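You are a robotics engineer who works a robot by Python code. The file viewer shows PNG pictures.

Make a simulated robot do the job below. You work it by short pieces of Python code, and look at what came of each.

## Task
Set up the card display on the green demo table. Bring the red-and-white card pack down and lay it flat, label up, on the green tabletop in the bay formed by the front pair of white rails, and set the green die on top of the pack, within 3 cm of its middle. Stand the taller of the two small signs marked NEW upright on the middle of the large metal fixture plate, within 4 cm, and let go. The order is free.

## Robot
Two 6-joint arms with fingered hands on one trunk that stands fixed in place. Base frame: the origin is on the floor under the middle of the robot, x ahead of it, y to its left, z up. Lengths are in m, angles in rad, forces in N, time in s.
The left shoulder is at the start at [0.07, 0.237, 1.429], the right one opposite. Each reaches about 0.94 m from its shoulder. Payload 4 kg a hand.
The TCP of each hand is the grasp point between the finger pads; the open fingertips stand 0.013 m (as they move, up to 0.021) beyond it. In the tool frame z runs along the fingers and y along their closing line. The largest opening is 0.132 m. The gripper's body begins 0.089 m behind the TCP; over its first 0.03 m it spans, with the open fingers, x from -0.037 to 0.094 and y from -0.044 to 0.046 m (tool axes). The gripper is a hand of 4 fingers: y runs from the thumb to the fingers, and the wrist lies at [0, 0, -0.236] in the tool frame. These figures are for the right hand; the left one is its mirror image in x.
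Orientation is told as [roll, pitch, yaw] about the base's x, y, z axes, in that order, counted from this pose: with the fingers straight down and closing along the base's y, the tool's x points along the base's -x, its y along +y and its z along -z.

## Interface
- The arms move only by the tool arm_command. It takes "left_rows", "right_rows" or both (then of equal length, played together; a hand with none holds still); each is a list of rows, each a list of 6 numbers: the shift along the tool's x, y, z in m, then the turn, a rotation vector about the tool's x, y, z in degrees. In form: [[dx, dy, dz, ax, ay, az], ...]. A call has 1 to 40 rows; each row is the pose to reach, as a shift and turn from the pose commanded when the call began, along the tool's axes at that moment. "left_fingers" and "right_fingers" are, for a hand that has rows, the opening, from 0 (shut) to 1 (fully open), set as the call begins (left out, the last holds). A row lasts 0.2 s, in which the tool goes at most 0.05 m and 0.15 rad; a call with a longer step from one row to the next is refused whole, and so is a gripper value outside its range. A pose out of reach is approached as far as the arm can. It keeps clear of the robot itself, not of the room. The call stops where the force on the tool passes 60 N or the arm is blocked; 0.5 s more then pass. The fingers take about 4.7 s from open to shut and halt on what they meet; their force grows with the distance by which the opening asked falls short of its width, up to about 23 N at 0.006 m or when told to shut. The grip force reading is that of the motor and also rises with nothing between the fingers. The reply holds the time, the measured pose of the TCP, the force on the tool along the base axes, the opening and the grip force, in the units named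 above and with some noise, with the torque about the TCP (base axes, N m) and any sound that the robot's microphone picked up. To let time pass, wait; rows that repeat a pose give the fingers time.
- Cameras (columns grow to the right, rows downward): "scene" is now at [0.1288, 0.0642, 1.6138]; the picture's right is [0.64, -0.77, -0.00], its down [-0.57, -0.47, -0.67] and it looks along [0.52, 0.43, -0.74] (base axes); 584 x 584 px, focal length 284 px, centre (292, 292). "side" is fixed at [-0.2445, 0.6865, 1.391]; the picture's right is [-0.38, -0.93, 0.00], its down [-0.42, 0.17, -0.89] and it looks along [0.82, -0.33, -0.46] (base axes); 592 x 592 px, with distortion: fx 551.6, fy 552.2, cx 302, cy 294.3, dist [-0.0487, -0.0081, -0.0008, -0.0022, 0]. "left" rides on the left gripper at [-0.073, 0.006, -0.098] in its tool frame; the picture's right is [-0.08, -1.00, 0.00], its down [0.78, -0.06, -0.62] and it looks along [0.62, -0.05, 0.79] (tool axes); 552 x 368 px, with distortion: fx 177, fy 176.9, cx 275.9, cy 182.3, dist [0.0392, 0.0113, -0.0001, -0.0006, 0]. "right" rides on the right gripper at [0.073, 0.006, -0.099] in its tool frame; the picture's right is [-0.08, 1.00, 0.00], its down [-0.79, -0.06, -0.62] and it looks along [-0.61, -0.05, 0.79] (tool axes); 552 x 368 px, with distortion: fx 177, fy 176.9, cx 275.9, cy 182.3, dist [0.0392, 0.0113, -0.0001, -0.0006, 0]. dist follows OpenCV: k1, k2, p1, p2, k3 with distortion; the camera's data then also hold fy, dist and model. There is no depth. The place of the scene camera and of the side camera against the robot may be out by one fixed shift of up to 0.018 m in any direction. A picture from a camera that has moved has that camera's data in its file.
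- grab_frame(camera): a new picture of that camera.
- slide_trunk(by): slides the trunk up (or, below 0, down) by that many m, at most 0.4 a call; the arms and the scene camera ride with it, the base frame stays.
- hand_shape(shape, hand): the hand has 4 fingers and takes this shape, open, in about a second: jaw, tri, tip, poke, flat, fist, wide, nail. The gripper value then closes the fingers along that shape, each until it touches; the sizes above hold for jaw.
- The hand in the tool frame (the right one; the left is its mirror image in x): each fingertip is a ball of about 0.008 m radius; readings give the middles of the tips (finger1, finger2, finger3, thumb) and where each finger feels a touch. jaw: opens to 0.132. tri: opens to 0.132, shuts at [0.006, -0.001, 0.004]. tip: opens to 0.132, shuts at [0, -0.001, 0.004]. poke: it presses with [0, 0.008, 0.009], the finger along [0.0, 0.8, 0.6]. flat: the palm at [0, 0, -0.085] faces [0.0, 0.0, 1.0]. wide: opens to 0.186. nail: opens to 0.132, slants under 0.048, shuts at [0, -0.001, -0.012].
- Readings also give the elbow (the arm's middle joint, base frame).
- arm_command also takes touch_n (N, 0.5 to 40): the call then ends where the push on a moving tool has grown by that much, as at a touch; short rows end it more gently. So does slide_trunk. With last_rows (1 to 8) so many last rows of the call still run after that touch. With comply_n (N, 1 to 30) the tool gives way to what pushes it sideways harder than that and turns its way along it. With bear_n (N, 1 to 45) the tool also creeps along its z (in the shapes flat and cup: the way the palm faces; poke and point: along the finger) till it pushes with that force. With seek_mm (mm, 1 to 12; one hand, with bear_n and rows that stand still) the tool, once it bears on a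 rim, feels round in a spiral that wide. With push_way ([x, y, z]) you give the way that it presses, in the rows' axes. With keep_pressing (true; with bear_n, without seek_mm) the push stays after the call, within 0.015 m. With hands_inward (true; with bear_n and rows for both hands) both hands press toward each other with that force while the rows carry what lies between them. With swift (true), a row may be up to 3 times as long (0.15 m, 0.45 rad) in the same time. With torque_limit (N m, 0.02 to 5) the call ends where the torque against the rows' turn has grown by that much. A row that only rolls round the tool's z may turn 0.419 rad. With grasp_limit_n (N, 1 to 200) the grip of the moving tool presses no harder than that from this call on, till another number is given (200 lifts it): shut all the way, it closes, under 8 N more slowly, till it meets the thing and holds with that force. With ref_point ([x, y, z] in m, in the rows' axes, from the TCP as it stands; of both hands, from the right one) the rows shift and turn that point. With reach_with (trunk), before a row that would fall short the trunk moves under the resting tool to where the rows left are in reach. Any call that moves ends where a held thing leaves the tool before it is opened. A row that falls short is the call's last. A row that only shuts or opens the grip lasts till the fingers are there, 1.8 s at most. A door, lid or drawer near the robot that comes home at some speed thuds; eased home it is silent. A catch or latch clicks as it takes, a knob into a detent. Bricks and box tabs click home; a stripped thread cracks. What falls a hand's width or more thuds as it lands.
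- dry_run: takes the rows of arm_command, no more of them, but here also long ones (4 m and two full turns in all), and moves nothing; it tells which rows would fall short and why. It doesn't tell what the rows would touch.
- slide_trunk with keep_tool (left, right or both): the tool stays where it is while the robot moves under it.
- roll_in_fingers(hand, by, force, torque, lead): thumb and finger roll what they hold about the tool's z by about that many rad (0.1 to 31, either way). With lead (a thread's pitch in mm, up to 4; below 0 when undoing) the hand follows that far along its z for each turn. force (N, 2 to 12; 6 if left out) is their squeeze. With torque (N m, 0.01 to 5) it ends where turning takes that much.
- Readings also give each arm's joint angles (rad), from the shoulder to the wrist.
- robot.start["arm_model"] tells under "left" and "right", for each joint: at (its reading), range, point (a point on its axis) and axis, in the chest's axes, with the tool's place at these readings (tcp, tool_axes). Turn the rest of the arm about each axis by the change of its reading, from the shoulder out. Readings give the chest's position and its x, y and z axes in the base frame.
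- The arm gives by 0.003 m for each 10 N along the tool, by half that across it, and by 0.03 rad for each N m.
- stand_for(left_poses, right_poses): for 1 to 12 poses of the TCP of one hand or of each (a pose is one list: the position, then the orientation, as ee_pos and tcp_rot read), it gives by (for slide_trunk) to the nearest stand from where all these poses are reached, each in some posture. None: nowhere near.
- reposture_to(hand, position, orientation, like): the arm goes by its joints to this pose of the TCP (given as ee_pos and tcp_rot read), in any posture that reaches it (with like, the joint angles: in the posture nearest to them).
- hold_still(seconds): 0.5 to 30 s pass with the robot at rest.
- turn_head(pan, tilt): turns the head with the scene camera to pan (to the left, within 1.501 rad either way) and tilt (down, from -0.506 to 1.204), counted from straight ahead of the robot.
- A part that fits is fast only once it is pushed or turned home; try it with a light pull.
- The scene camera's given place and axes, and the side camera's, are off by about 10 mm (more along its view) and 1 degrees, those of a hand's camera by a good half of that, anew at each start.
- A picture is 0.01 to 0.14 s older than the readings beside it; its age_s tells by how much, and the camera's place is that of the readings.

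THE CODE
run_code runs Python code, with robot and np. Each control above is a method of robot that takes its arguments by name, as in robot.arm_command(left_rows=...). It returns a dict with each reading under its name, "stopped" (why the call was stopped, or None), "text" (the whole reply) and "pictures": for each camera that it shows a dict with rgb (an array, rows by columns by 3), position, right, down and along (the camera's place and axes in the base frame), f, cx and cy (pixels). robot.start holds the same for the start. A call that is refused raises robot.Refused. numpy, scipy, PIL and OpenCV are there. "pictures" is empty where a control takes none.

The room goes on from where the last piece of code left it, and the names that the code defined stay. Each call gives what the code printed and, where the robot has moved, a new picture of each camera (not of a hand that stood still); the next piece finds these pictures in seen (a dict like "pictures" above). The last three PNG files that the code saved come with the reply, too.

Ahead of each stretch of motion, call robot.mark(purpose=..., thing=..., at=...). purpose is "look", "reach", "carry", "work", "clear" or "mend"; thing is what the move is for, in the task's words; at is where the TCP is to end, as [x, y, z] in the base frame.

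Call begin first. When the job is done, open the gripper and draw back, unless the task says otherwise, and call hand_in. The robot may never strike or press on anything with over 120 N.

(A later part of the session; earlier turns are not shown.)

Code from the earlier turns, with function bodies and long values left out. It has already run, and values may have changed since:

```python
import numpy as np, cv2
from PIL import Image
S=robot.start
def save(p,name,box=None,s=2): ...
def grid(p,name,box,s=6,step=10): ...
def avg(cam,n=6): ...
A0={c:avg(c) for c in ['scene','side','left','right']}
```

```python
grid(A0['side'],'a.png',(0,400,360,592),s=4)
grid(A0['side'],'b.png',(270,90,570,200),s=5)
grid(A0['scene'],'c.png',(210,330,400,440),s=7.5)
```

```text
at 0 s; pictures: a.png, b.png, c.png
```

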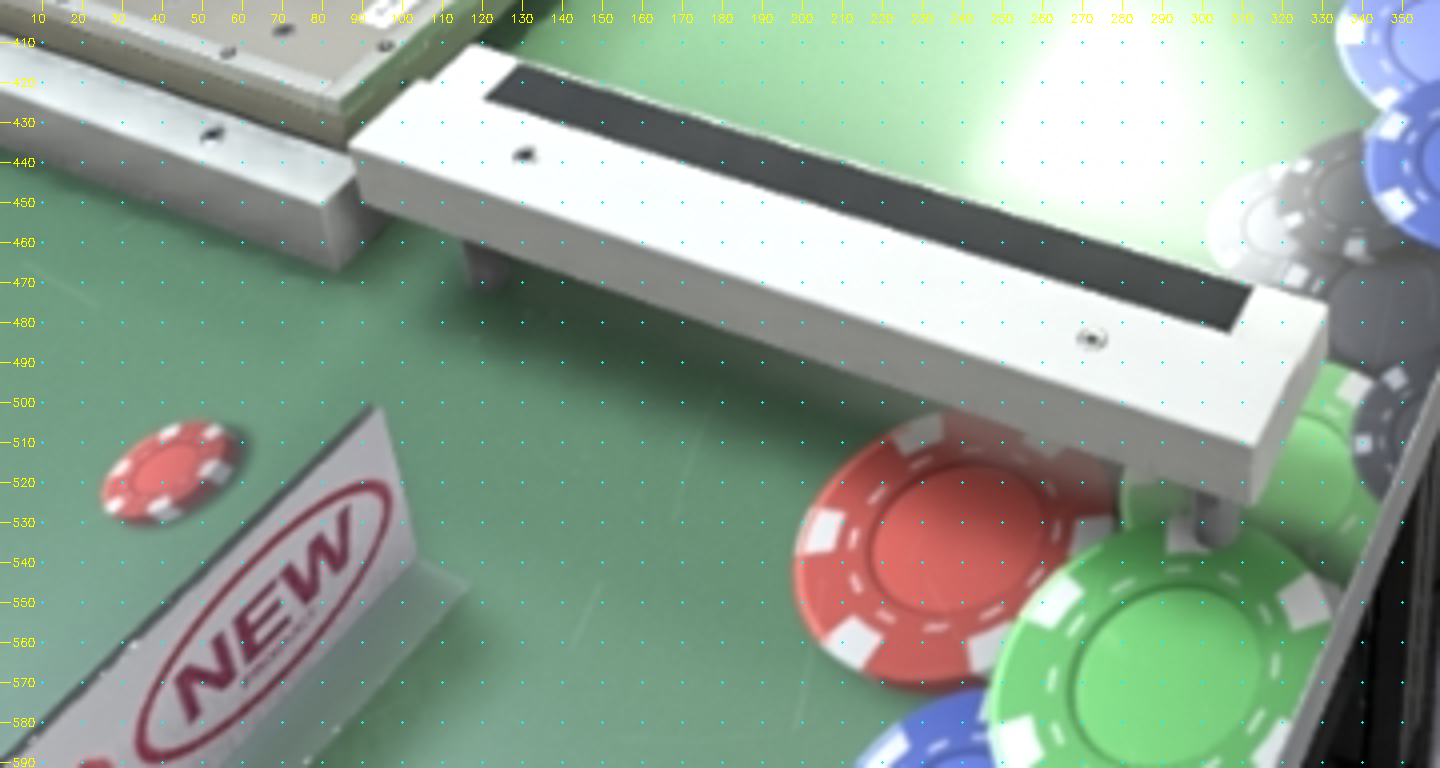

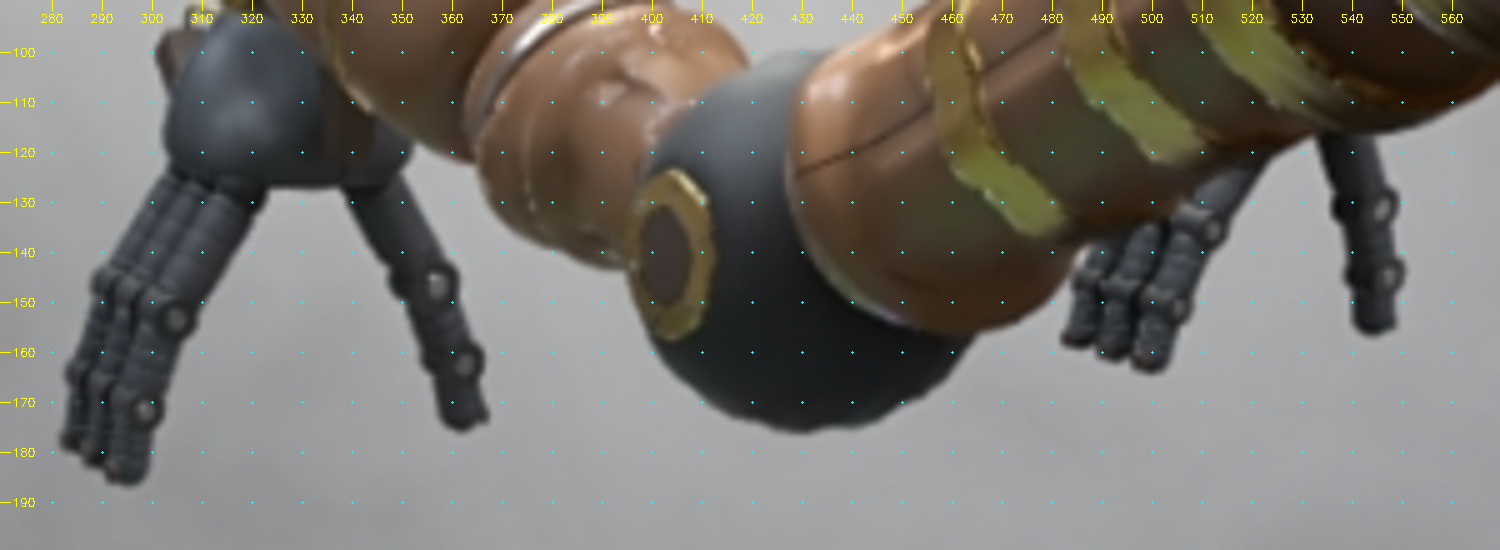

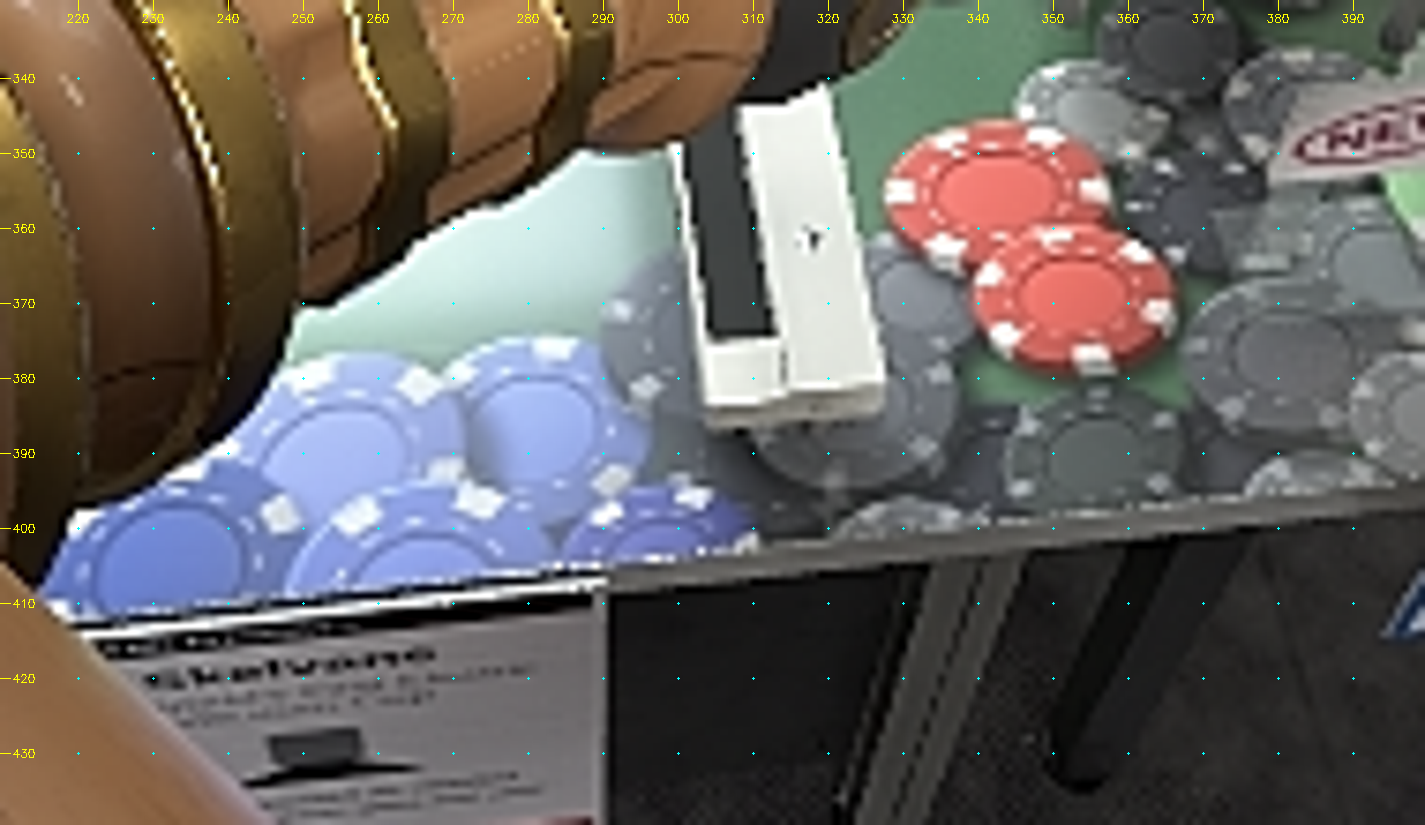

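```python
from scipy.spatial.transform import Rotation as Rot
from scipy.optimize import least_squares
np.set_printoptions(precision=4,suppress=True,linewidth=160)
R0=np.diag([-1.,1,-1])
def Rtool(rpy): return Rot.from_euler('xyz',rpy).as_matrix()@R0
def rpy_of(R): return Rot.from_matrix(R@R0.T).as_euler('xyz')
def camR(p): 
    R=np.array([p['right'],p['down'],p['along']]).T
    u,_,vt=np.linalg.svd(R); return u@vt
def corr(p,d):
    R=camR(p); q={k:v for k,v in p.items()}
    q['position']=np.array(p['position'])+R@d[:3]
    R2=R@Rot.from_rotvec(d[3:]).as_matrix()
    q['right'],q['down'],q['along']=R2.T
    return q
def Kd(p):
    return np.array([[p['f'],0,p['cx']],[0,p.get('fy',p['f']),p['cy']],[0,0,1.]]), np.array(p.get('dist',np.zeros(5)),float)
def proj(p,X):
    X=np.atleast_2d(np.array(X,float)); R=np.array([p['right'],p['down'],p['along']]).T
    c=(X-p['position'])@R
    K,d=Kd(p); x=c[:,0]/c[:,2]; y=c[:,1]/c[:,2]; r2=x*x+y*y
    k=1+d[0]*r2+d[1]*r2*r2
    xd=x*k+2*d[2]*x*y+d[3]*(r2+2*x*x); yd=y*k+d[2]*(r2+2*y*y)+2*d[3]*x*y
    return np.c_[K[0,0]*xd+K[0,2],K[1,1]*yd+K[1,2]]
def ray(p,uv):
    K,d=Kd(p); n=cv2.undistortPointsIter(np.array([[uv]],float),K,d,None,None,(3,50,1e-9))[0,0]
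    v=camR(p)@np.array([n[0],n[1],1]); return np.array(p['position']),v/np.linalg.norm(v)
def onz(p,uv,z):
    o,v=ray(p,uv); return o+v*(z-o[2])/v[2]
def tri(lst):
    A=np.zeros((3,3));b=np.zeros(3)
    for p,uv in lst:
        o,v=ray(p,uv); M=np.eye(3)-np.outer(v,v); A+=M;b+=M@o
    return np.linalg.solve(A,b)
def Z(x0,y0,s): return lambda X,Y:(x0+X/s-0.5,y0+Y/s-0.5)
sc1=Z(330,260,9); sd1=Z(250,200,7); lf1=Z(160,0,5); sd2=Z(0,210,5.5); sc2=Z(160,225,7.5); rt1=Z(340,0,5.5); sd3=Z(0,400,4); sd4=Z(270,90,5); sc3=Z(210,330,7.5)
views={'scene0':('scene',A0['scene']),'side0':('side',A0['side']),'left0':('left',A0['left']),'right0':('right',A0['right'])}
obs={}
def add(n,**k):
    obs.setdefault(n,{}).update(k)
add('sqFL',scene0=sc1(683,515),left0=lf1(985,478),side0=sd1(799,262))
add('sqFR',scene0=sc1(903,495),left0=lf1(1320,223),side0=sd1(853,189),right0=rt1(811,819))
add('sqNR',scene0=sc1(1003,683),left0=lf1(1388,502),side0=sd1(1083,221),right0=rt1(709,650))
add('sqNL',scene0=sc1(768,703),left0=lf1(1091,682),side0=sd1(1030,295))
add('pkNL',scene0=sc1(255,443),left0=lf1(530,735),side0=sd1(570,342))
add('pkNR',scene0=sc1(527,413),left0=lf1(790,520),side0=sd1(655,235))
add('pkFL',left0=lf1(125,342),side0=sd1(147,280))
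add('pkFR',scene0=sc1(405,143),side0=sd1(268,178))
add('pkC',scene0=sc1(332,278),side0=sd1(405,255),left0=lf1(481,434))
add('stScrNR',scene0=sc1(652,455),left0=lf1(947,402))
add('stScrNL',scene0=sc1(229,490),left0=lf1(523,742),side0=sd1(571,417))
add('rrScrN',scene0=sc3(814,238),left0=lf1(501,1040),side0=sd1(856,816))
add('rrScrF',left0=lf1(127,753),side0=sd1(130,675))
add('chipA',scene0=sc1(120,862),left0=lf1(582,803))
add('chipB',scene0=sc1(208,985),left0=lf1(676,846))
add('sgTL',scene0=sc1(476,730),left0=lf1(845,962),side0=sd1(1030,335))
add('sgTR',scene0=sc1(765,712),left0=lf1(1095,822),side0=sd1(1088,243))
add('sgBL',scene0=sc1(440,848),left0=lf1(806,858),side0=sd1(1018,500))
add('sgC',scene0=sc1(602,787),left0=lf1(932,835),side0=sd1(1054,376))
add('dieTop',scene0=sc2(1277,137),side0=sd2(982,173))
add('dieP1',scene0=sc2(1242,121),side0=sd2(932,180))
add('dieP2',scene0=sc2(1298,119),side0=sd2(971,155))
add('dieP3',scene0=sc2(1310,153),side0=sd2(1031,165))
add('dieP4',scene0=sc2(1254,157),side0=sd2(993,190))
add('bLscr',scene0=sc2(144,520),side0=sd2(292,1230))
hs=[[(275,266),(380,258),(481,251),(585,244),(685,236),(785,229),(883,228)],[(263,333),(370,326),(476,318),(582,311),(686,303),(789,296),(892,290)],[(249,408),(359,401),(469,392),(577,386),(685,378),(792,370),(897,364)],[(236,484),(349,476),(463,468),(576,461),(688,455),(798,446),(910,438)]]
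hd={6:[(676,474),(793,500),(915,526),(1043,554)],5:[(578,538),(700,567),(825,595),(956,625)],4:[(473,606),(598,636),(727,668),(862,701)],3:[(361,681),(488,714),(622,748),(759,785)],2:[(238,761),(369,797),(506,835),(648,876)],1:[(105,848),(237,889),(378,932),(525,976)],0:[None,(95,990),(238,1037),(390,1086)]}
for r in range(4):
    for c in range(7):
        if hd[c][r]: add(f'h{r}{c}',scene0=sc2(*hs[r][c]),side0=sd2(*hd[c][r]))
def tips(r,h): return np.array(r[h+'_ee_pos'])+np.array(r[h+'_fingertips'])@Rtool(r[h+'_tcp_rot']).T
TL=tips(S,'left');TR=tips(S,'right')
print(proj(A0['side'],TL),proj(A0['side'],TR),proj(A0['scene'],TL),proj(A0['scene'],TR),proj(A0['left'],TL))
print([sd4(*a) for a in [(80,432),(102,448),(128,464),(463,410),(1078,332),(1114,344),(1151,355),(1374,317)]],sc1(708,185))
for n,o in obs.items():
    X=tri([(views[v][1],uv) for v,uv in o.items()])
    print(n,X,[np.round(proj(views[v][1],X)[0]-uv,1).tolist() for v,uv in o.items()])
```

```text
[[294.6543 179.0727]
 [298.7921 181.4217]
 [304.1244 184.6871]
 [369.6447 173.3994]] [[506.2028 162.9427]
 [499.3946 159.9816]
 [492.2589 158.1931]
 [550.8277 154.7442]] [[359.4187 250.8734]
 [355.3379 254.5041]
 [351.1041 259.1526]
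 [407.293  279.2703]] [[555.2518 359.3058]
 [557.794  351.2992]
 [558.6757 343.919 ]
 [654.4877 397.6672]] [[160.1115 137.4721]
 [169.7125 168.0688]
 [180.3629 193.7042]
 [381.1866 182.4468]]
[(285.5, 175.9), (289.9, 179.1), (295.1, 182.3), (362.1, 171.5), (485.1, 155.9), (492.3, 158.3), (499.7, 160.5), (544.3, 152.9)] (408.1666666666667, 280.05555555555554)
sqFL [0.7295 0.1356 0.9555] [[-1.5, -2.9], [-1.0, -2.8], [5.3, 1.6]]
sqFR [0.7854 0.0825 0.9518] [[-1.3, -2.5], [0.3, -8.8], [6.4, 1.9], [4.3, -0.7]]
sqNR [0.7327 0.03   0.9527] [[-1.1, -2.5], [1.2, -6.5], [5.8, 1.6], [5.6, -1.8]]
sqNL [0.6778 0.0848 0.9568] [[-1.6, -3.2], [-0.7, -2.0], [5.2, 1.3]]
pkNL [0.6551 0.2505 0.9732] [[-0.4, -2.9], [-1.7, -0.9], [4.6, 2.7]]
pkNR [0.7205 0.1896 0.9745] [[-0.9, -2.9], [-2.6, -2.6], [5.5, 1.9]]
pkFL [0.7443 0.3465 0.9766] [[-7.7, -4.0], [3.4, 1.1]]
pkFR [0.815  0.2823 0.9698] [[-0.4, -3.0], [3.2, 3.3]]
pkC [0.7328 0.2668 0.9738] [[-0.5, -2.4], [5.0, 2.5], [-3.6, -2.4]]
stScrNR [0.7422 0.1469 0.9518] [[-0.2, 0.0], [0.5, -0.2]]
stScrNL [0.6452 0.253  0.956 ] [[-0.9, -2.8], [-1.5, -1.6], [5.2, 2.1]]
rrScrN [0.471  0.2566 0.9198] [[-0.7, -3.6], [-0.0, -0.6], [5.2, 2.7]]
rrScrF [0.6115 0.3991 0.9226] [[-4.4, -1.3], [3.7, 0.9]]
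chipA [0.5597 0.2232 0.8512] [[-0.7, -0.3], [1.0, -0.1]]
chipB [0.5394 0.1764 0.8519] [[-0.6, -0.2], [0.7, -0.1]]
sgTL [0.5895 0.1428 0.9876] [[-0.9, -2.7], [-1.3, -1.6], [4.6, 0.9]]
sgTR [0.6489 0.0842 0.9858] [[-2.1, -3.1], [-1.0, -2.9], [5.7, 0.4]]
sgBL [0.5899 0.1411 0.9319] [[-1.0, -4.4], [0.7, -0.1], [4.6, 3.5]]
sgC [0.6205 0.1115 0.9558] [[-1.6, -3.8], [0.1, -1.3], [5.2, 2.0]]
dieTop [0.8972 0.5103 0.9375] [[-0.3, -2.1], [2.5, 2.8]]
dieP1 [0.895  0.5307 0.9386] [[-0.3, -2.0], [2.4, 2.7]]
dieP2 [0.9168 0.5107 0.9377] [[-0.3, -2.2], [2.6, 3.0]]
dieP3 [0.8975 0.4904 0.9375] [[-0.3, -2.2], [2.6, 2.9]]
dieP4 [0.8759 0.5099 0.9381] [[-0.3, -2.1], [2.6, 2.9]]
bLscr [0.3854 0.7768 0.8972] [[-0.4, -2.4], [4.7, 4.4]]
h01 [0.5636 0.8245 0.9061] [[-0.4, -2.0], [3.5, 3.5]]
h02 [0.6001 0.79   0.9051] [[-0.4, -1.9], [3.3, 3.4]]
h03 [0.6388 0.7553 0.903 ] [[-0.4, -1.9], [3.1, 3.2]]
h04 [0.6759 0.7206 0.9025] [[-0.4, -1.9], [2.9, 3.1]]
h05 [0.713  0.6854 0.9016] [[-0.3, -1.8], [2.7, 2.9]]
h06 [0.7475 0.6489 0.9011] [[-0.4, -2.2], [3.1, 3.3]]
h10 [0.4909 0.8235 0.9076] [[-0.4, -2.0], [3.7, 3.7]]
h11 [0.5282 0.7891 0.9061] [[-0.4, -2.1], [3.7, 3.7]]
h12 [0.5654 0.7541 0.9051] [[-0.4, -2.0], [3.4, 3.4]]
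h13 [0.6033 0.7195 0.9032] [[-0.4, -2.0], [3.3, 3.3]]
h14 [0.6405 0.6844 0.9026] [[-0.3, -2.0], [3.1, 3.2]]
h15 [0.6775 0.6492 0.9013] [[-0.3, -1.9], [2.8, 3.0]]
h16 [0.7147 0.6137 0.9005] [[-0.3, -2.1], [2.9, 3.1]]
h20 [0.4552 0.7876 0.9076] [[-0.4, -2.2], [4.2, 4.0]]
h21 [0.4919 0.7528 0.9062] [[-0.4, -2.3], [4.0, 4.0]]
h22 [0.5293 0.7179 0.9053] [[-0.4, -2.2], [3.7, 3.7]]
h23 [0.5658 0.6829 0.904 ] [[-0.4, -2.3], [3.7, 3.7]]
h24 [0.6034 0.6482 0.9027] [[-0.4, -2.4], [3.6, 3.7]]
h25 [0.6408 0.6131 0.9015] [[-0.4, -2.3], [3.4, 3.5]]
h26 [0.677  0.5776 0.901 ] [[-0.4, -2.5], [3.5, 3.6]]
h30 [0.4211 0.752  0.9074] [[-0.4, -2.2], [4.0, 3.9]]
h31 [0.4575 0.7174 0.9063] [[-0.3, -2.2], [3.9, 3.8]]
h32 [0.4948 0.6825 0.9048] [[-0.3, -2.3], [3.7, 3.7]]
h33 [0.5322 0.6476 0.9031] [[-0.4, -2.4], [3.8, 3.7]]
h34 [0.5691 0.612  0.9018] [[-0.4, -2.6], [3.9, 3.8]]
h35 [0.6062 0.5769 0.9009] [[-0.3, -2.5], [3.6, 3.6]]
h36 [0.6446 0.541  0.8995] [[-0.3, -2.5], [3.5, 3.5]]
at 0 s; pictures: none, as the robot has not moved
```

```python
known=[('side0',TL[0],(285.5,175.9)),('side0',TL[1],(289.9,179.1)),('side0',TL[2],(295.1,182.3)),('side0',TL[3],(362.1,171.5)),
('side0',TR[2],(485.1,155.9)),('side0',TR[1],(492.3,158.3)),('side0',TR[0],(499.7,160.5)),('side0',TR[3],(544.3,152.9)),('scene0',TL[3],(408.2,280.0))]
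levels=[[n for n in obs if n[0]=='h' and len(n)==3],['sqFL','sqFR','sqNR','sqNL'],['pkNL','pkNR','pkFL','pkFR','pkC'],['rrScrN','rrScrF'],['chipA','chipB'],['stScrNR','stScrNL']]
cams=['scene','side','left','right']
D={c:np.zeros(6) for c in cams}; PT={}
def BA(verbose=True,skip='h'):
    names=list(obs)
    X0=np.array([tri([(corr(views[v][1],D[views[v][0]]),uv) for v,uv in obs[n].items()]) for n in names])
    idx={n:i for i,n in enumerate(names)}
    byv={v:([idx[n] for n in names if v in obs[n]],np.array([obs[n][v] for n in names if v in obs[n]])) for v in views}
    def res(x):
        d={c:x[6*i:6*i+6] for i,c in enumerate(cams)}; X=x[24:].reshape(-1,3); r=[]
        V={v:corr(p,d[c]) for v,(c,p) in views.items()}
        for v,(ii,uv) in byv.items():
            if len(ii): r.append((proj(V[v],X[ii])-uv).ravel()/(0.5 if views[v][0] in('scene','side') else 0.7))
        for v,P,uv in known: r.append((proj(V[v],P)[0]-uv)/0.8)
        for L in levels:
            z=X[[idx[n] for n in L],2]; r.append((z-z.mean())/0.0005)
        for c in cams:
            s=1 if c in('scene','side') else 0.55
            r.append(d[c]/(s*np.array([.012,.012,.016,.014,.014,.014])))
        return np.concatenate(r)
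    o=least_squares(res,np.r_[np.concatenate([D[c] for c in cams]),X0.ravel()],loss='soft_l1',f_scale=2,x_scale=0.01)
    for i,c in enumerate(cams): D[c]=o.x[6*i:6*i+6]; print(c,D[c])
    for n,X in zip(names,o.x[24:].reshape(-1,3)):
        PT[n]=X
        if verbose and not(n[0]==skip and n not in('h01','h06','h30','h36','h13','h23')): print(n,X,[np.round(proj(V_(v),X)[0]-uv,1).tolist() for v,uv in obs[n].items()])
    print([np.round(proj(V_(v),P)[0]-uv,1).tolist() for v,P,uv in known], o.cost)
def V_(v): return corr(views[v][1],D[views[v][0]])
BA()
```

```text
scene [-0.0014  0.002   0.0231  0.0075  0.0112  0.0019]
side [0.0043 0.0061 0.0146 0.004  0.0114 0.0014]
left [ 0.0022 -0.0014  0.002  -0.0026  0.0042 -0.0082]
right [ 0.0029 -0.0027 -0.0072  0.0018  0.0011  0.0003]
sqFL [0.7272 0.1315 0.956 ] [[-0.4, -0.1], [0.5, 0.1], [-0.2, 0.1]]
sqFR [0.7793 0.0811 0.956 ] [[-0.5, -0.2], [-0.3, -0.2], [0.8, -0.3], [-0.1, 0.1]]
sqNR [0.7279 0.0294 0.9559] [[0.1, 0.2], [-0.1, -0.2], [0.0, -0.4], [0.2, -0.1]]
sqNL [0.6763 0.0809 0.9562] [[0.2, 0.3], [-0.1, -0.1], [-0.2, 0.2]]
pkNL [0.6538 0.2446 0.9751] [[0.4, -0.3], [0.3, 0.8], [-0.5, 0.0]]
pkNR [0.7183 0.1845 0.9753] [[0.1, -0.3], [-0.2, -0.1], [0.3, 0.1]]
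pkFL [0.7402 0.3366 0.9754] [[0.1, -0.0], [-0.1, 0.1]]
pkFR [0.8052 0.2734 0.9753] [[0.0, -0.5], [0.2, 0.4]]
pkC [0.7304 0.2602 0.9753] [[0.3, -0.0], [0.0, 0.2], [-0.2, 0.0]]
stScrNR [0.7431 0.1483 0.9573] [[0.0, 0.0], [-0.0, -0.0]]
stScrNL [0.6439 0.2473 0.9573] [[-0.4, 0.0], [0.2, -0.2], [0.1, -0.1]]
rrScrN [0.4725 0.2512 0.9214] [[-0.4, 0.3], [0.3, -0.3], [-0.1, -0.3]]
rrScrF [0.6081 0.3893 0.9215] [[-0.5, -0.2], [0.3, 0.1]]
chipA [0.5653 0.222  0.861 ] [[-0.1, -0.1], [0.2, 0.0]]
chipB [0.5457 0.1768 0.861 ] [[0.1, 0.1], [-0.2, 0.0]]
sgTL [0.5877 0.1383 0.9869] [[0.5, 1.4], [-0.8, -0.1], [-0.4, -0.5]]
sgTR [0.6473 0.0805 0.9854] [[-0.2, 0.5], [-0.6, -0.8], [0.4, -1.0]]
sgBL [0.5887 0.137  0.9339] [[0.3, -0.7], [1.4, 1.8], [-0.5, 1.1]]
sgC [0.6193 0.1078 0.9562] [[-0.1, -0.2], [0.6, 0.4], [-0.2, 0.3]]
dieTop [0.8904 0.4948 0.9416] [[0.0, 0.1], [-0.0, -0.0]]
dieP1 [0.8887 0.5147 0.9423] [[0.0, 0.2], [-0.1, -0.1]]
dieP2 [0.9094 0.4952 0.9421] [[-0.0, -0.1], [0.0, 0.1]]
dieP3 [0.8901 0.4754 0.942 ] [[-0.0, -0.0], [0.0, 0.0]]
dieP4 [0.8697 0.4946 0.942 ] [[0.0, 0.0], [-0.0, -0.0]]
bLscr [0.3997 0.7642 0.8913] [[-0.0, -0.2], [0.1, 0.1]]
h01 [0.5748 0.809  0.9019] [[0.0, -0.0], [0.0, 0.0]]
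h06 [0.75   0.6328 0.902 ] [[0.1, -0.2], [0.0, 0.1]]
h13 [0.6101 0.7038 0.9019] [[-0.1, 0.1], [-0.0, -0.1]]
h23 [0.5741 0.6684 0.902 ] [[0.1, -0.2], [0.0, 0.1]]
h30 [0.4339 0.7387 0.9019] [[0.1, 0.2], [-0.1, -0.0]]
h36 [0.646  0.5275 0.9018] [[-0.2, -0.2], [0.1, -0.1]]
[[0.3, 0.6], [0.1, -0.3], [0.2, -0.3], [-0.3, -0.5], [0.2, 0.4], [0.2, -0.3], [-0.3, 0.5], [-0.2, 0.1], [-0.3, -0.0]] 34.29863589153179
at 0 s; pictures: none, as the robot has not moved
```

```python
U=np.array([1,-1,0])/2**.5; Vv=np.array([1,1,0])/2**.5; EZ=np.array([0,0,1.])
T=np.array([U,Vv,EZ])
def uvz(X): return np.array(X)@T.T
def xyz(u,v,z): return np.array([u,v,z])@T
sd=V_('side0');sc=V_('scene0');lf=V_('left0');rt=V_('right0')
for n in PT:
    if n[0]!='h' or n in('h01','h06','h30','h36','h13','h23'): print(n,uvz(PT[n]))
print('left rail',[uvz(onz(sd,sd3(*a),0.9215)) for a in [(349,146),(1254,446),(417,80)]],[uvz(onz(sd,sd3(*a),0.917)) for a in [(472,44),(1328,307)]])
print('right rail',[uvz(onz(sd,a,0.917)) for a in [sd2(1277,515),sd1(1032,965)]],[uvz(onz(sd,a,0.9215)) for a in [sd2(1355,430),sd1(1087,832)]])
print('plate corners',[uvz(onz(sc,sc2(*a),0.908)) for a in [(230,193),(932,151),(160,565)]],[uvz(onz(sd,sd2(*a),0.908)) for a in [(610,397),(1216,524),(468,1190)]])
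print('support foot',uvz(onz(sd,sd2(465,1417),0.861)),uvz(onz(sd,sd2(443,1327),0.8913)))
b=onz(sd,sd3(416,558),0.864);print('low sign bottom',uvz(b),uvz(onz(sd,sd3(470,587),0.864)))
for z in [0.90,0.91,0.92,0.93]: print(z,uvz(onz(sd,sd3(379,405),z)))
print('die pad',[uvz(onz(sd,sd2(*a),0.861)) for a in [(806,388),(1040,433),(1188,328)]],[uvz(onz(sd,sd2(*a),0.891)) for a in [(798,323),(1037,369),(1186,265)]])
print('die bottom',[uvz(onz(sd,sd2(*a),0.891)) for a in [(908,301),(1010,317),(1077,280)]])
# glass posts
pA=tri([(sd,sd1(392,35)),(sc,sc1(1148,33)),(rt,(73,17))]);print('post',pA,uvz(pA))
pB=tri([(sd,(97,181.5)),(sc,(386,175))]);print('post',pB,uvz(pB))
def ortho(p,z,name,ur,vr,res=0.0005):
    us=np.arange(ur[0],ur[1],res);vs=np.arange(vr[1],vr[0],-res)
    UU,VV=np.meshgrid(us,vs); X=np.c_[UU.ravel(),VV.ravel(),np.full(UU.size,z)]@T
    q=proj(p,X).astype(np.float32); im=cv2.remap(p['rgb'],q[:,0].reshape(UU.shape),q[:,1].reshape(UU.shape),cv2.INTER_CUBIC)
    st=0.02 if res<0.0006 else 0.05
    for u in np.arange(np.ceil(ur[0]/st)*st,ur[1],st):
        cv2.putText(im,'%.2f'%u,(int((u-ur[0])/res)-14,12),0,0.35,(255,255,0),1)
        for v in np.arange(np.ceil(vr[0]/st)*st,vr[1],st): cv2.circle(im,(int(round((u-ur[0])/res)),int(round((vr[1]-v)/res))),1,(0,255,255),-1)
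    for v in np.arange(np.ceil(vr[0]/st)*st,vr[1],st): cv2.putText(im,'%.2f'%v,(0,int((vr[1]-v)/res)+4),0,0.35,(255,255,0),1)
    if name: Image.fromarray(im).save(name)
    return im
ims=[ortho(p,0.863,None,(0.26,0.46),(0.44,0.62),0.0003) for p in (sc,sd,lf,rt)]
Image.fromarray(np.vstack([np.hstack(ims[:2]),np.hstack(ims[2:])])).save('a.png')
grid(sd,'b.png',(365,225,435,320),s=13)
grid(lf,'c.png',(295,110,395,200),s=13)
```

```text
sqFL [0.4212 0.6071 0.956 ]
sqFR [0.4937 0.6084 0.956 ]
sqNR [0.4939 0.5354 0.9559]
sqNL [0.421  0.5355 0.9562]
pkNL [0.2894 0.6353 0.9751]
pkNR [0.3775 0.6384 0.9753]
pkFL [0.2854 0.7614 0.9754]
pkFR [0.376  0.7627 0.9753]
pkC [0.3325 0.7005 0.9753]
stScrNR [0.4206 0.6303 0.9573]
stScrNL [0.2805 0.6301 0.9573]
rrScrN [0.1565 0.5117 0.9214]
rrScrF [0.1547 0.7052 0.9215]
chipA [0.2428 0.5567 0.861 ]
chipB [0.2608 0.5109 0.861 ]
sgTL [0.3177 0.5134 0.9869]
sgTR [0.4008 0.5146 0.9854]
sgBL [0.3194 0.5131 0.9339]
sgC [0.3617 0.5142 0.9562]
dieTop [0.2797 0.9795 0.9416]
dieP1 [0.2645 0.9923 0.9423]
dieP2 [0.2929 0.9932 0.9421]
dieP3 [0.2933 0.9656 0.942 ]
dieP4 [0.2652 0.9647 0.942 ]
bLscr [-0.2577  0.823   0.8913]
h01 [-0.1656  0.9785  0.9019]
h06 [0.0829 0.9778 0.902 ]
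h13 [-0.0663  0.929   0.9019]
h23 [-0.0666  0.8786  0.902 ]
h30 [-0.2155  0.8291  0.9019]
h36 [0.0838 0.8298 0.9018]
left rail [array([-0.2691,  0.7491,  0.9215]), array([-0.2687,  0.4532,  0.9215]), array([-0.236 ,  0.7507,  0.9215])] [array([-0.2104,  0.7505,  0.917 ]), array([-0.2113,  0.4532,  0.917 ])]
right rail [array([0.1123, 0.7578, 0.917 ]), array([0.1111, 0.4565, 0.917 ])] [array([0.1696, 0.7588, 0.9215]), array([0.1692, 0.4573, 0.9215])]
plate corners [array([-0.2432,  1.029 ,  0.908 ]), array([0.1118, 1.0284, 0.908 ]), array([-0.2394,  0.7791,  0.908 ])] [array([0.1141, 1.0308, 0.908 ]), array([0.1138, 0.7819, 0.908 ]), array([-0.2438,  0.7779,  0.908 ])]
support foot [-0.2673  0.7691  0.861 ] [-0.2692  0.7667  0.8913]
low sign bottom [-0.3479  0.6702  0.864 ] [-0.3496  0.6503  0.864 ]
0.9 [-0.3321  0.6884  0.9   ]
0.91 [-0.3387  0.6806  0.91  ]
0.92 [-0.3452  0.6727  0.92  ]
0.93 [-0.3518  0.6649  0.93  ]
die pad [array([0.2269, 1.036 , 0.861 ]), array([0.2285, 0.9283, 0.861 ]), array([0.3355, 0.9254, 0.861 ])] [array([0.2238, 1.033 , 0.891 ]), array([0.2239, 0.9235, 0.891 ]), array([0.3324, 0.9222, 0.891 ])]
die bottom [array([0.2582, 1.0056, 0.891 ]), array([0.2607, 0.9596, 0.891 ]), array([0.3021, 0.9549, 0.891 ])]
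post [0.6678 0.0863 1.2152] [0.4112 0.5332 1.2152]
post [1.6184 0.6153 0.9003] [0.7093 1.5794 0.9003]
at 0 s; pictures: a.png, b.png, c.png
```

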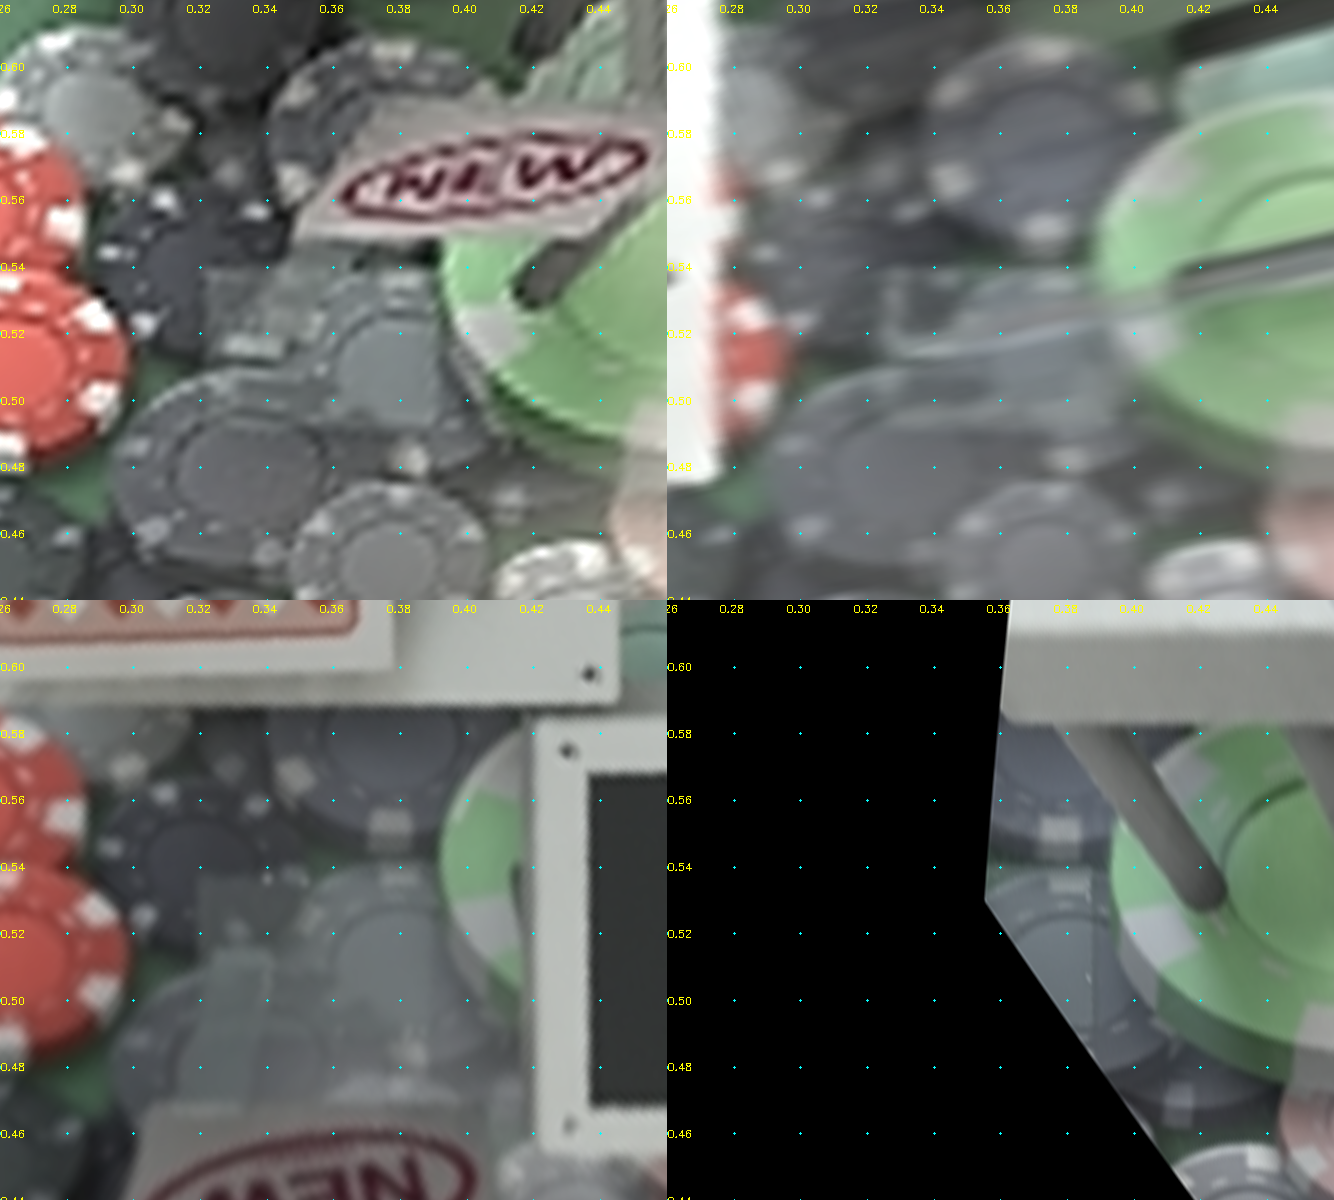

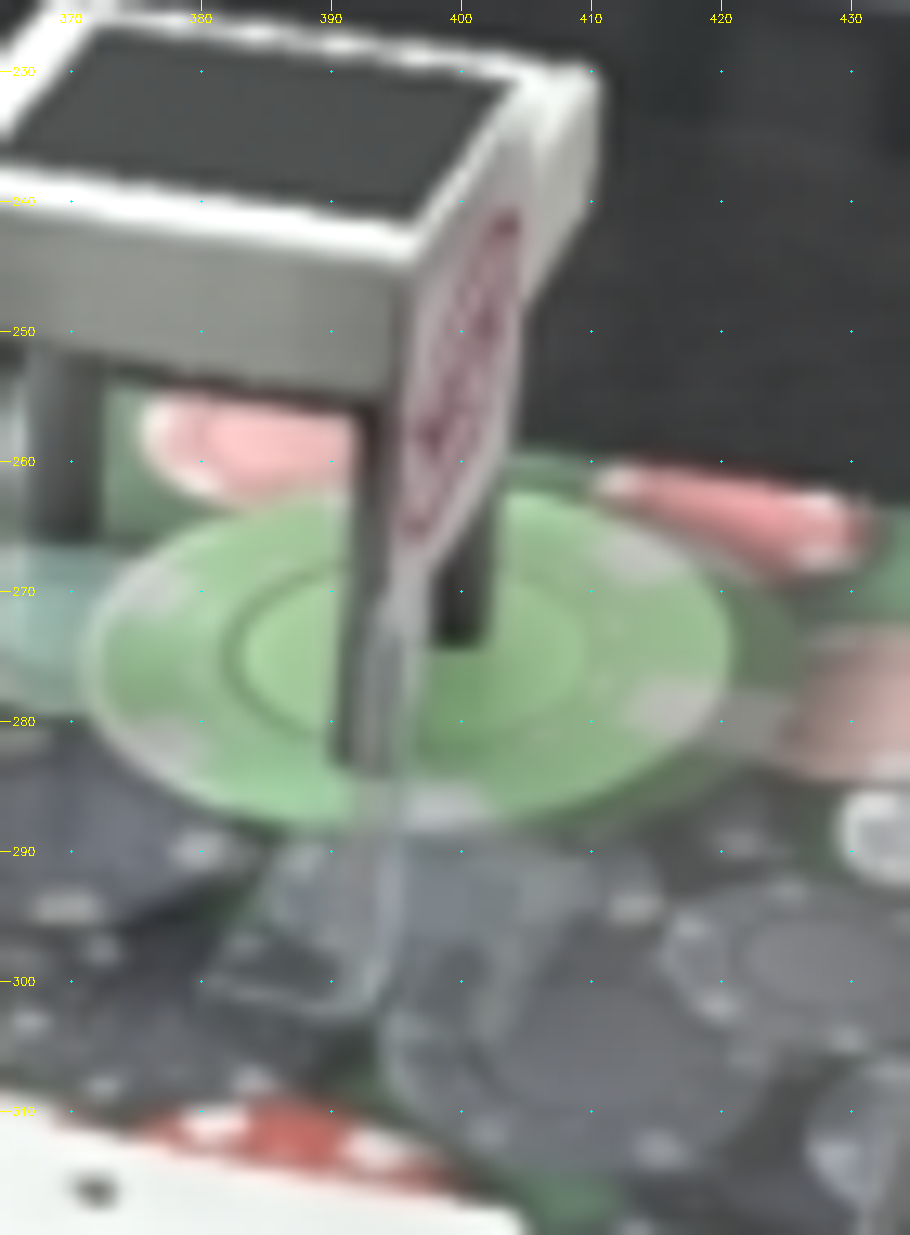

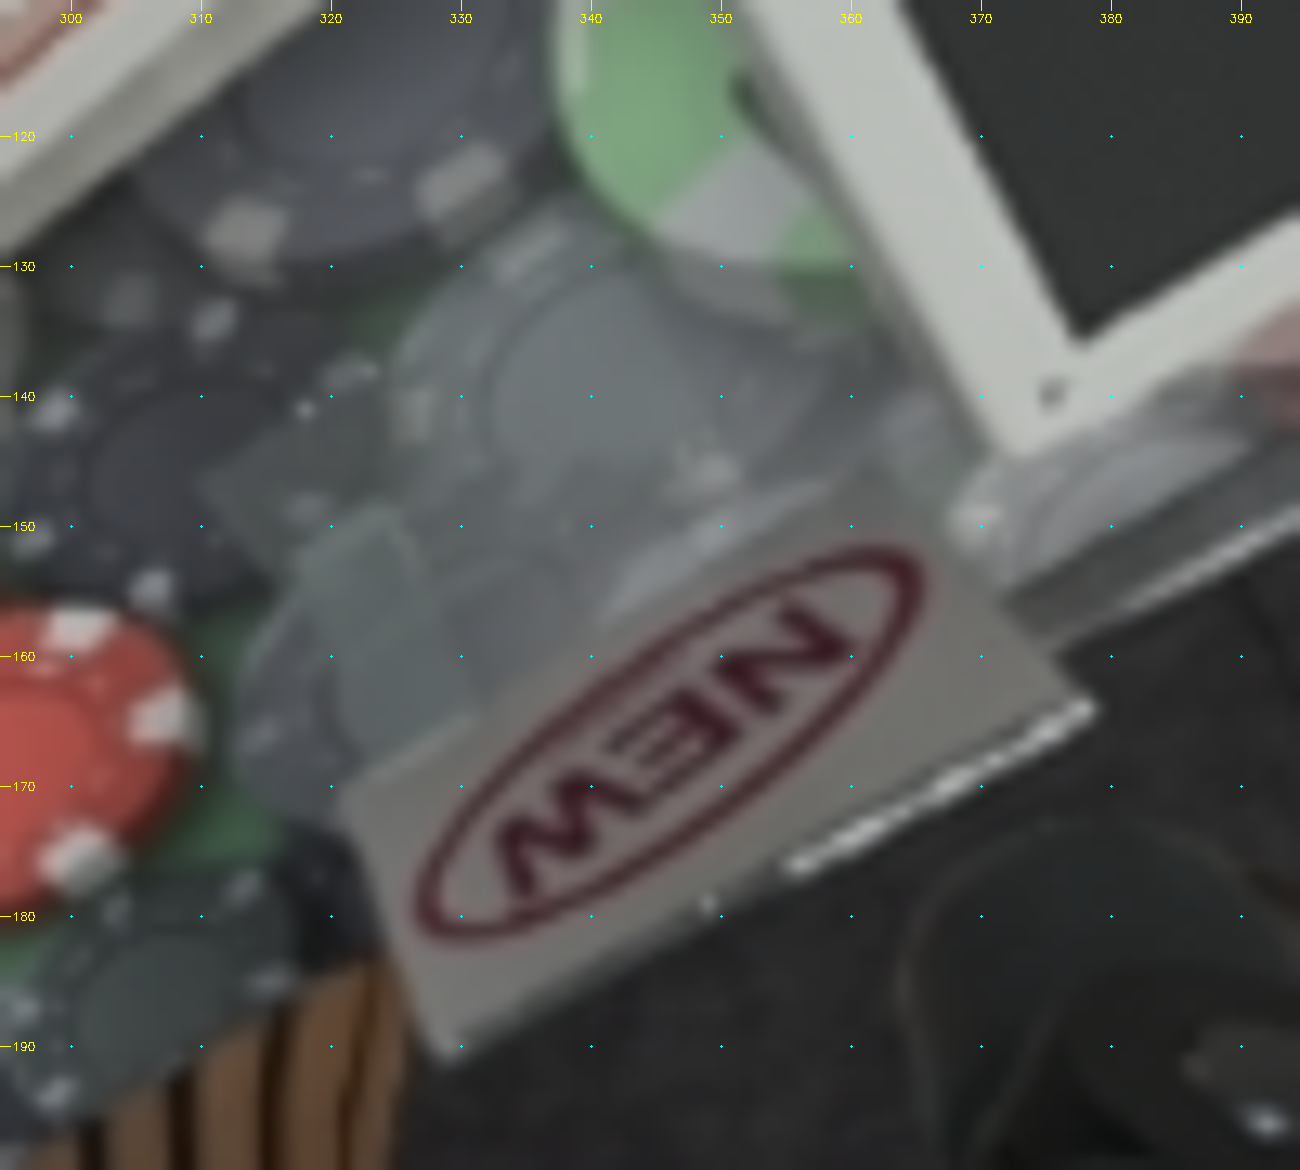

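```python
pA=tri([(sd,sd1(392,35)),(sc,sc1(1148,33))]);print('post',pA,uvz(pA),proj(sd,pA),sd1(392,35))
# glass top edge: planes from 2 views
def plane(p,a,b):
    o,v=ray(p,a);_,w=ray(p,b);n=np.cross(v,w);n/=np.linalg.norm(n);return n,n@o
pl=[plane(sc,(1010/2.4,530/2.4),(1395/2.4,1043/2.4)),plane(sd,(5/2.4,418/2.4),(700/2.4,492/2.4)),plane(rt,(100,19),(350,206))]
for v in (0.1,0.4,0.8):
    A=np.array([T@n for n,_ in pl]);b=np.array([d for _,d in pl])-A[:,1]*v
    print(v,np.linalg.lstsq(A[:,[0,2]],b,rcond=None)[:2])
print('near post top',uvz(onz(rt,(73,17),pA[2])),'floor',uvz(onz(sd,(1293/2.4,1228/2.4),0.0)),uvz(onz(sc,(1112/2.4,1325/2.4),0.0)))
ims=[ortho(p,z,None,(0.25,0.45),(0.60,0.80),0.0003) for z in (0.9573,0.9753) for p in (sc,lf)]
Image.fromarray(np.vstack([np.hstack(ims[:2]),np.hstack(ims[2:])])).save('a.png')
save(rt,'b.png',s=2.5)
g=(255*(sc['rgb']/255.)**0.6).astype(np.uint8); save(g,'c.png',(300,100,584,584),2.8)
```

```text
post [1.134  0.0917 0.9017] [0.737  0.8667 0.9017] [[305.6715 204.6861]] (305.5, 204.5)
0.1 (array([0.7221, 0.9149]), array([0.]))
0.4 (array([0.7194, 0.9109]), array([0.]))
0.8 (array([0.7157, 0.9055]), array([0.]))
near post top [0.7493 0.084  0.9017] floor [0.7539 0.0735 0.    ] [0.7643 0.0764 0.    ]
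at 0 s; pictures: a.png, b.png, c.png
```

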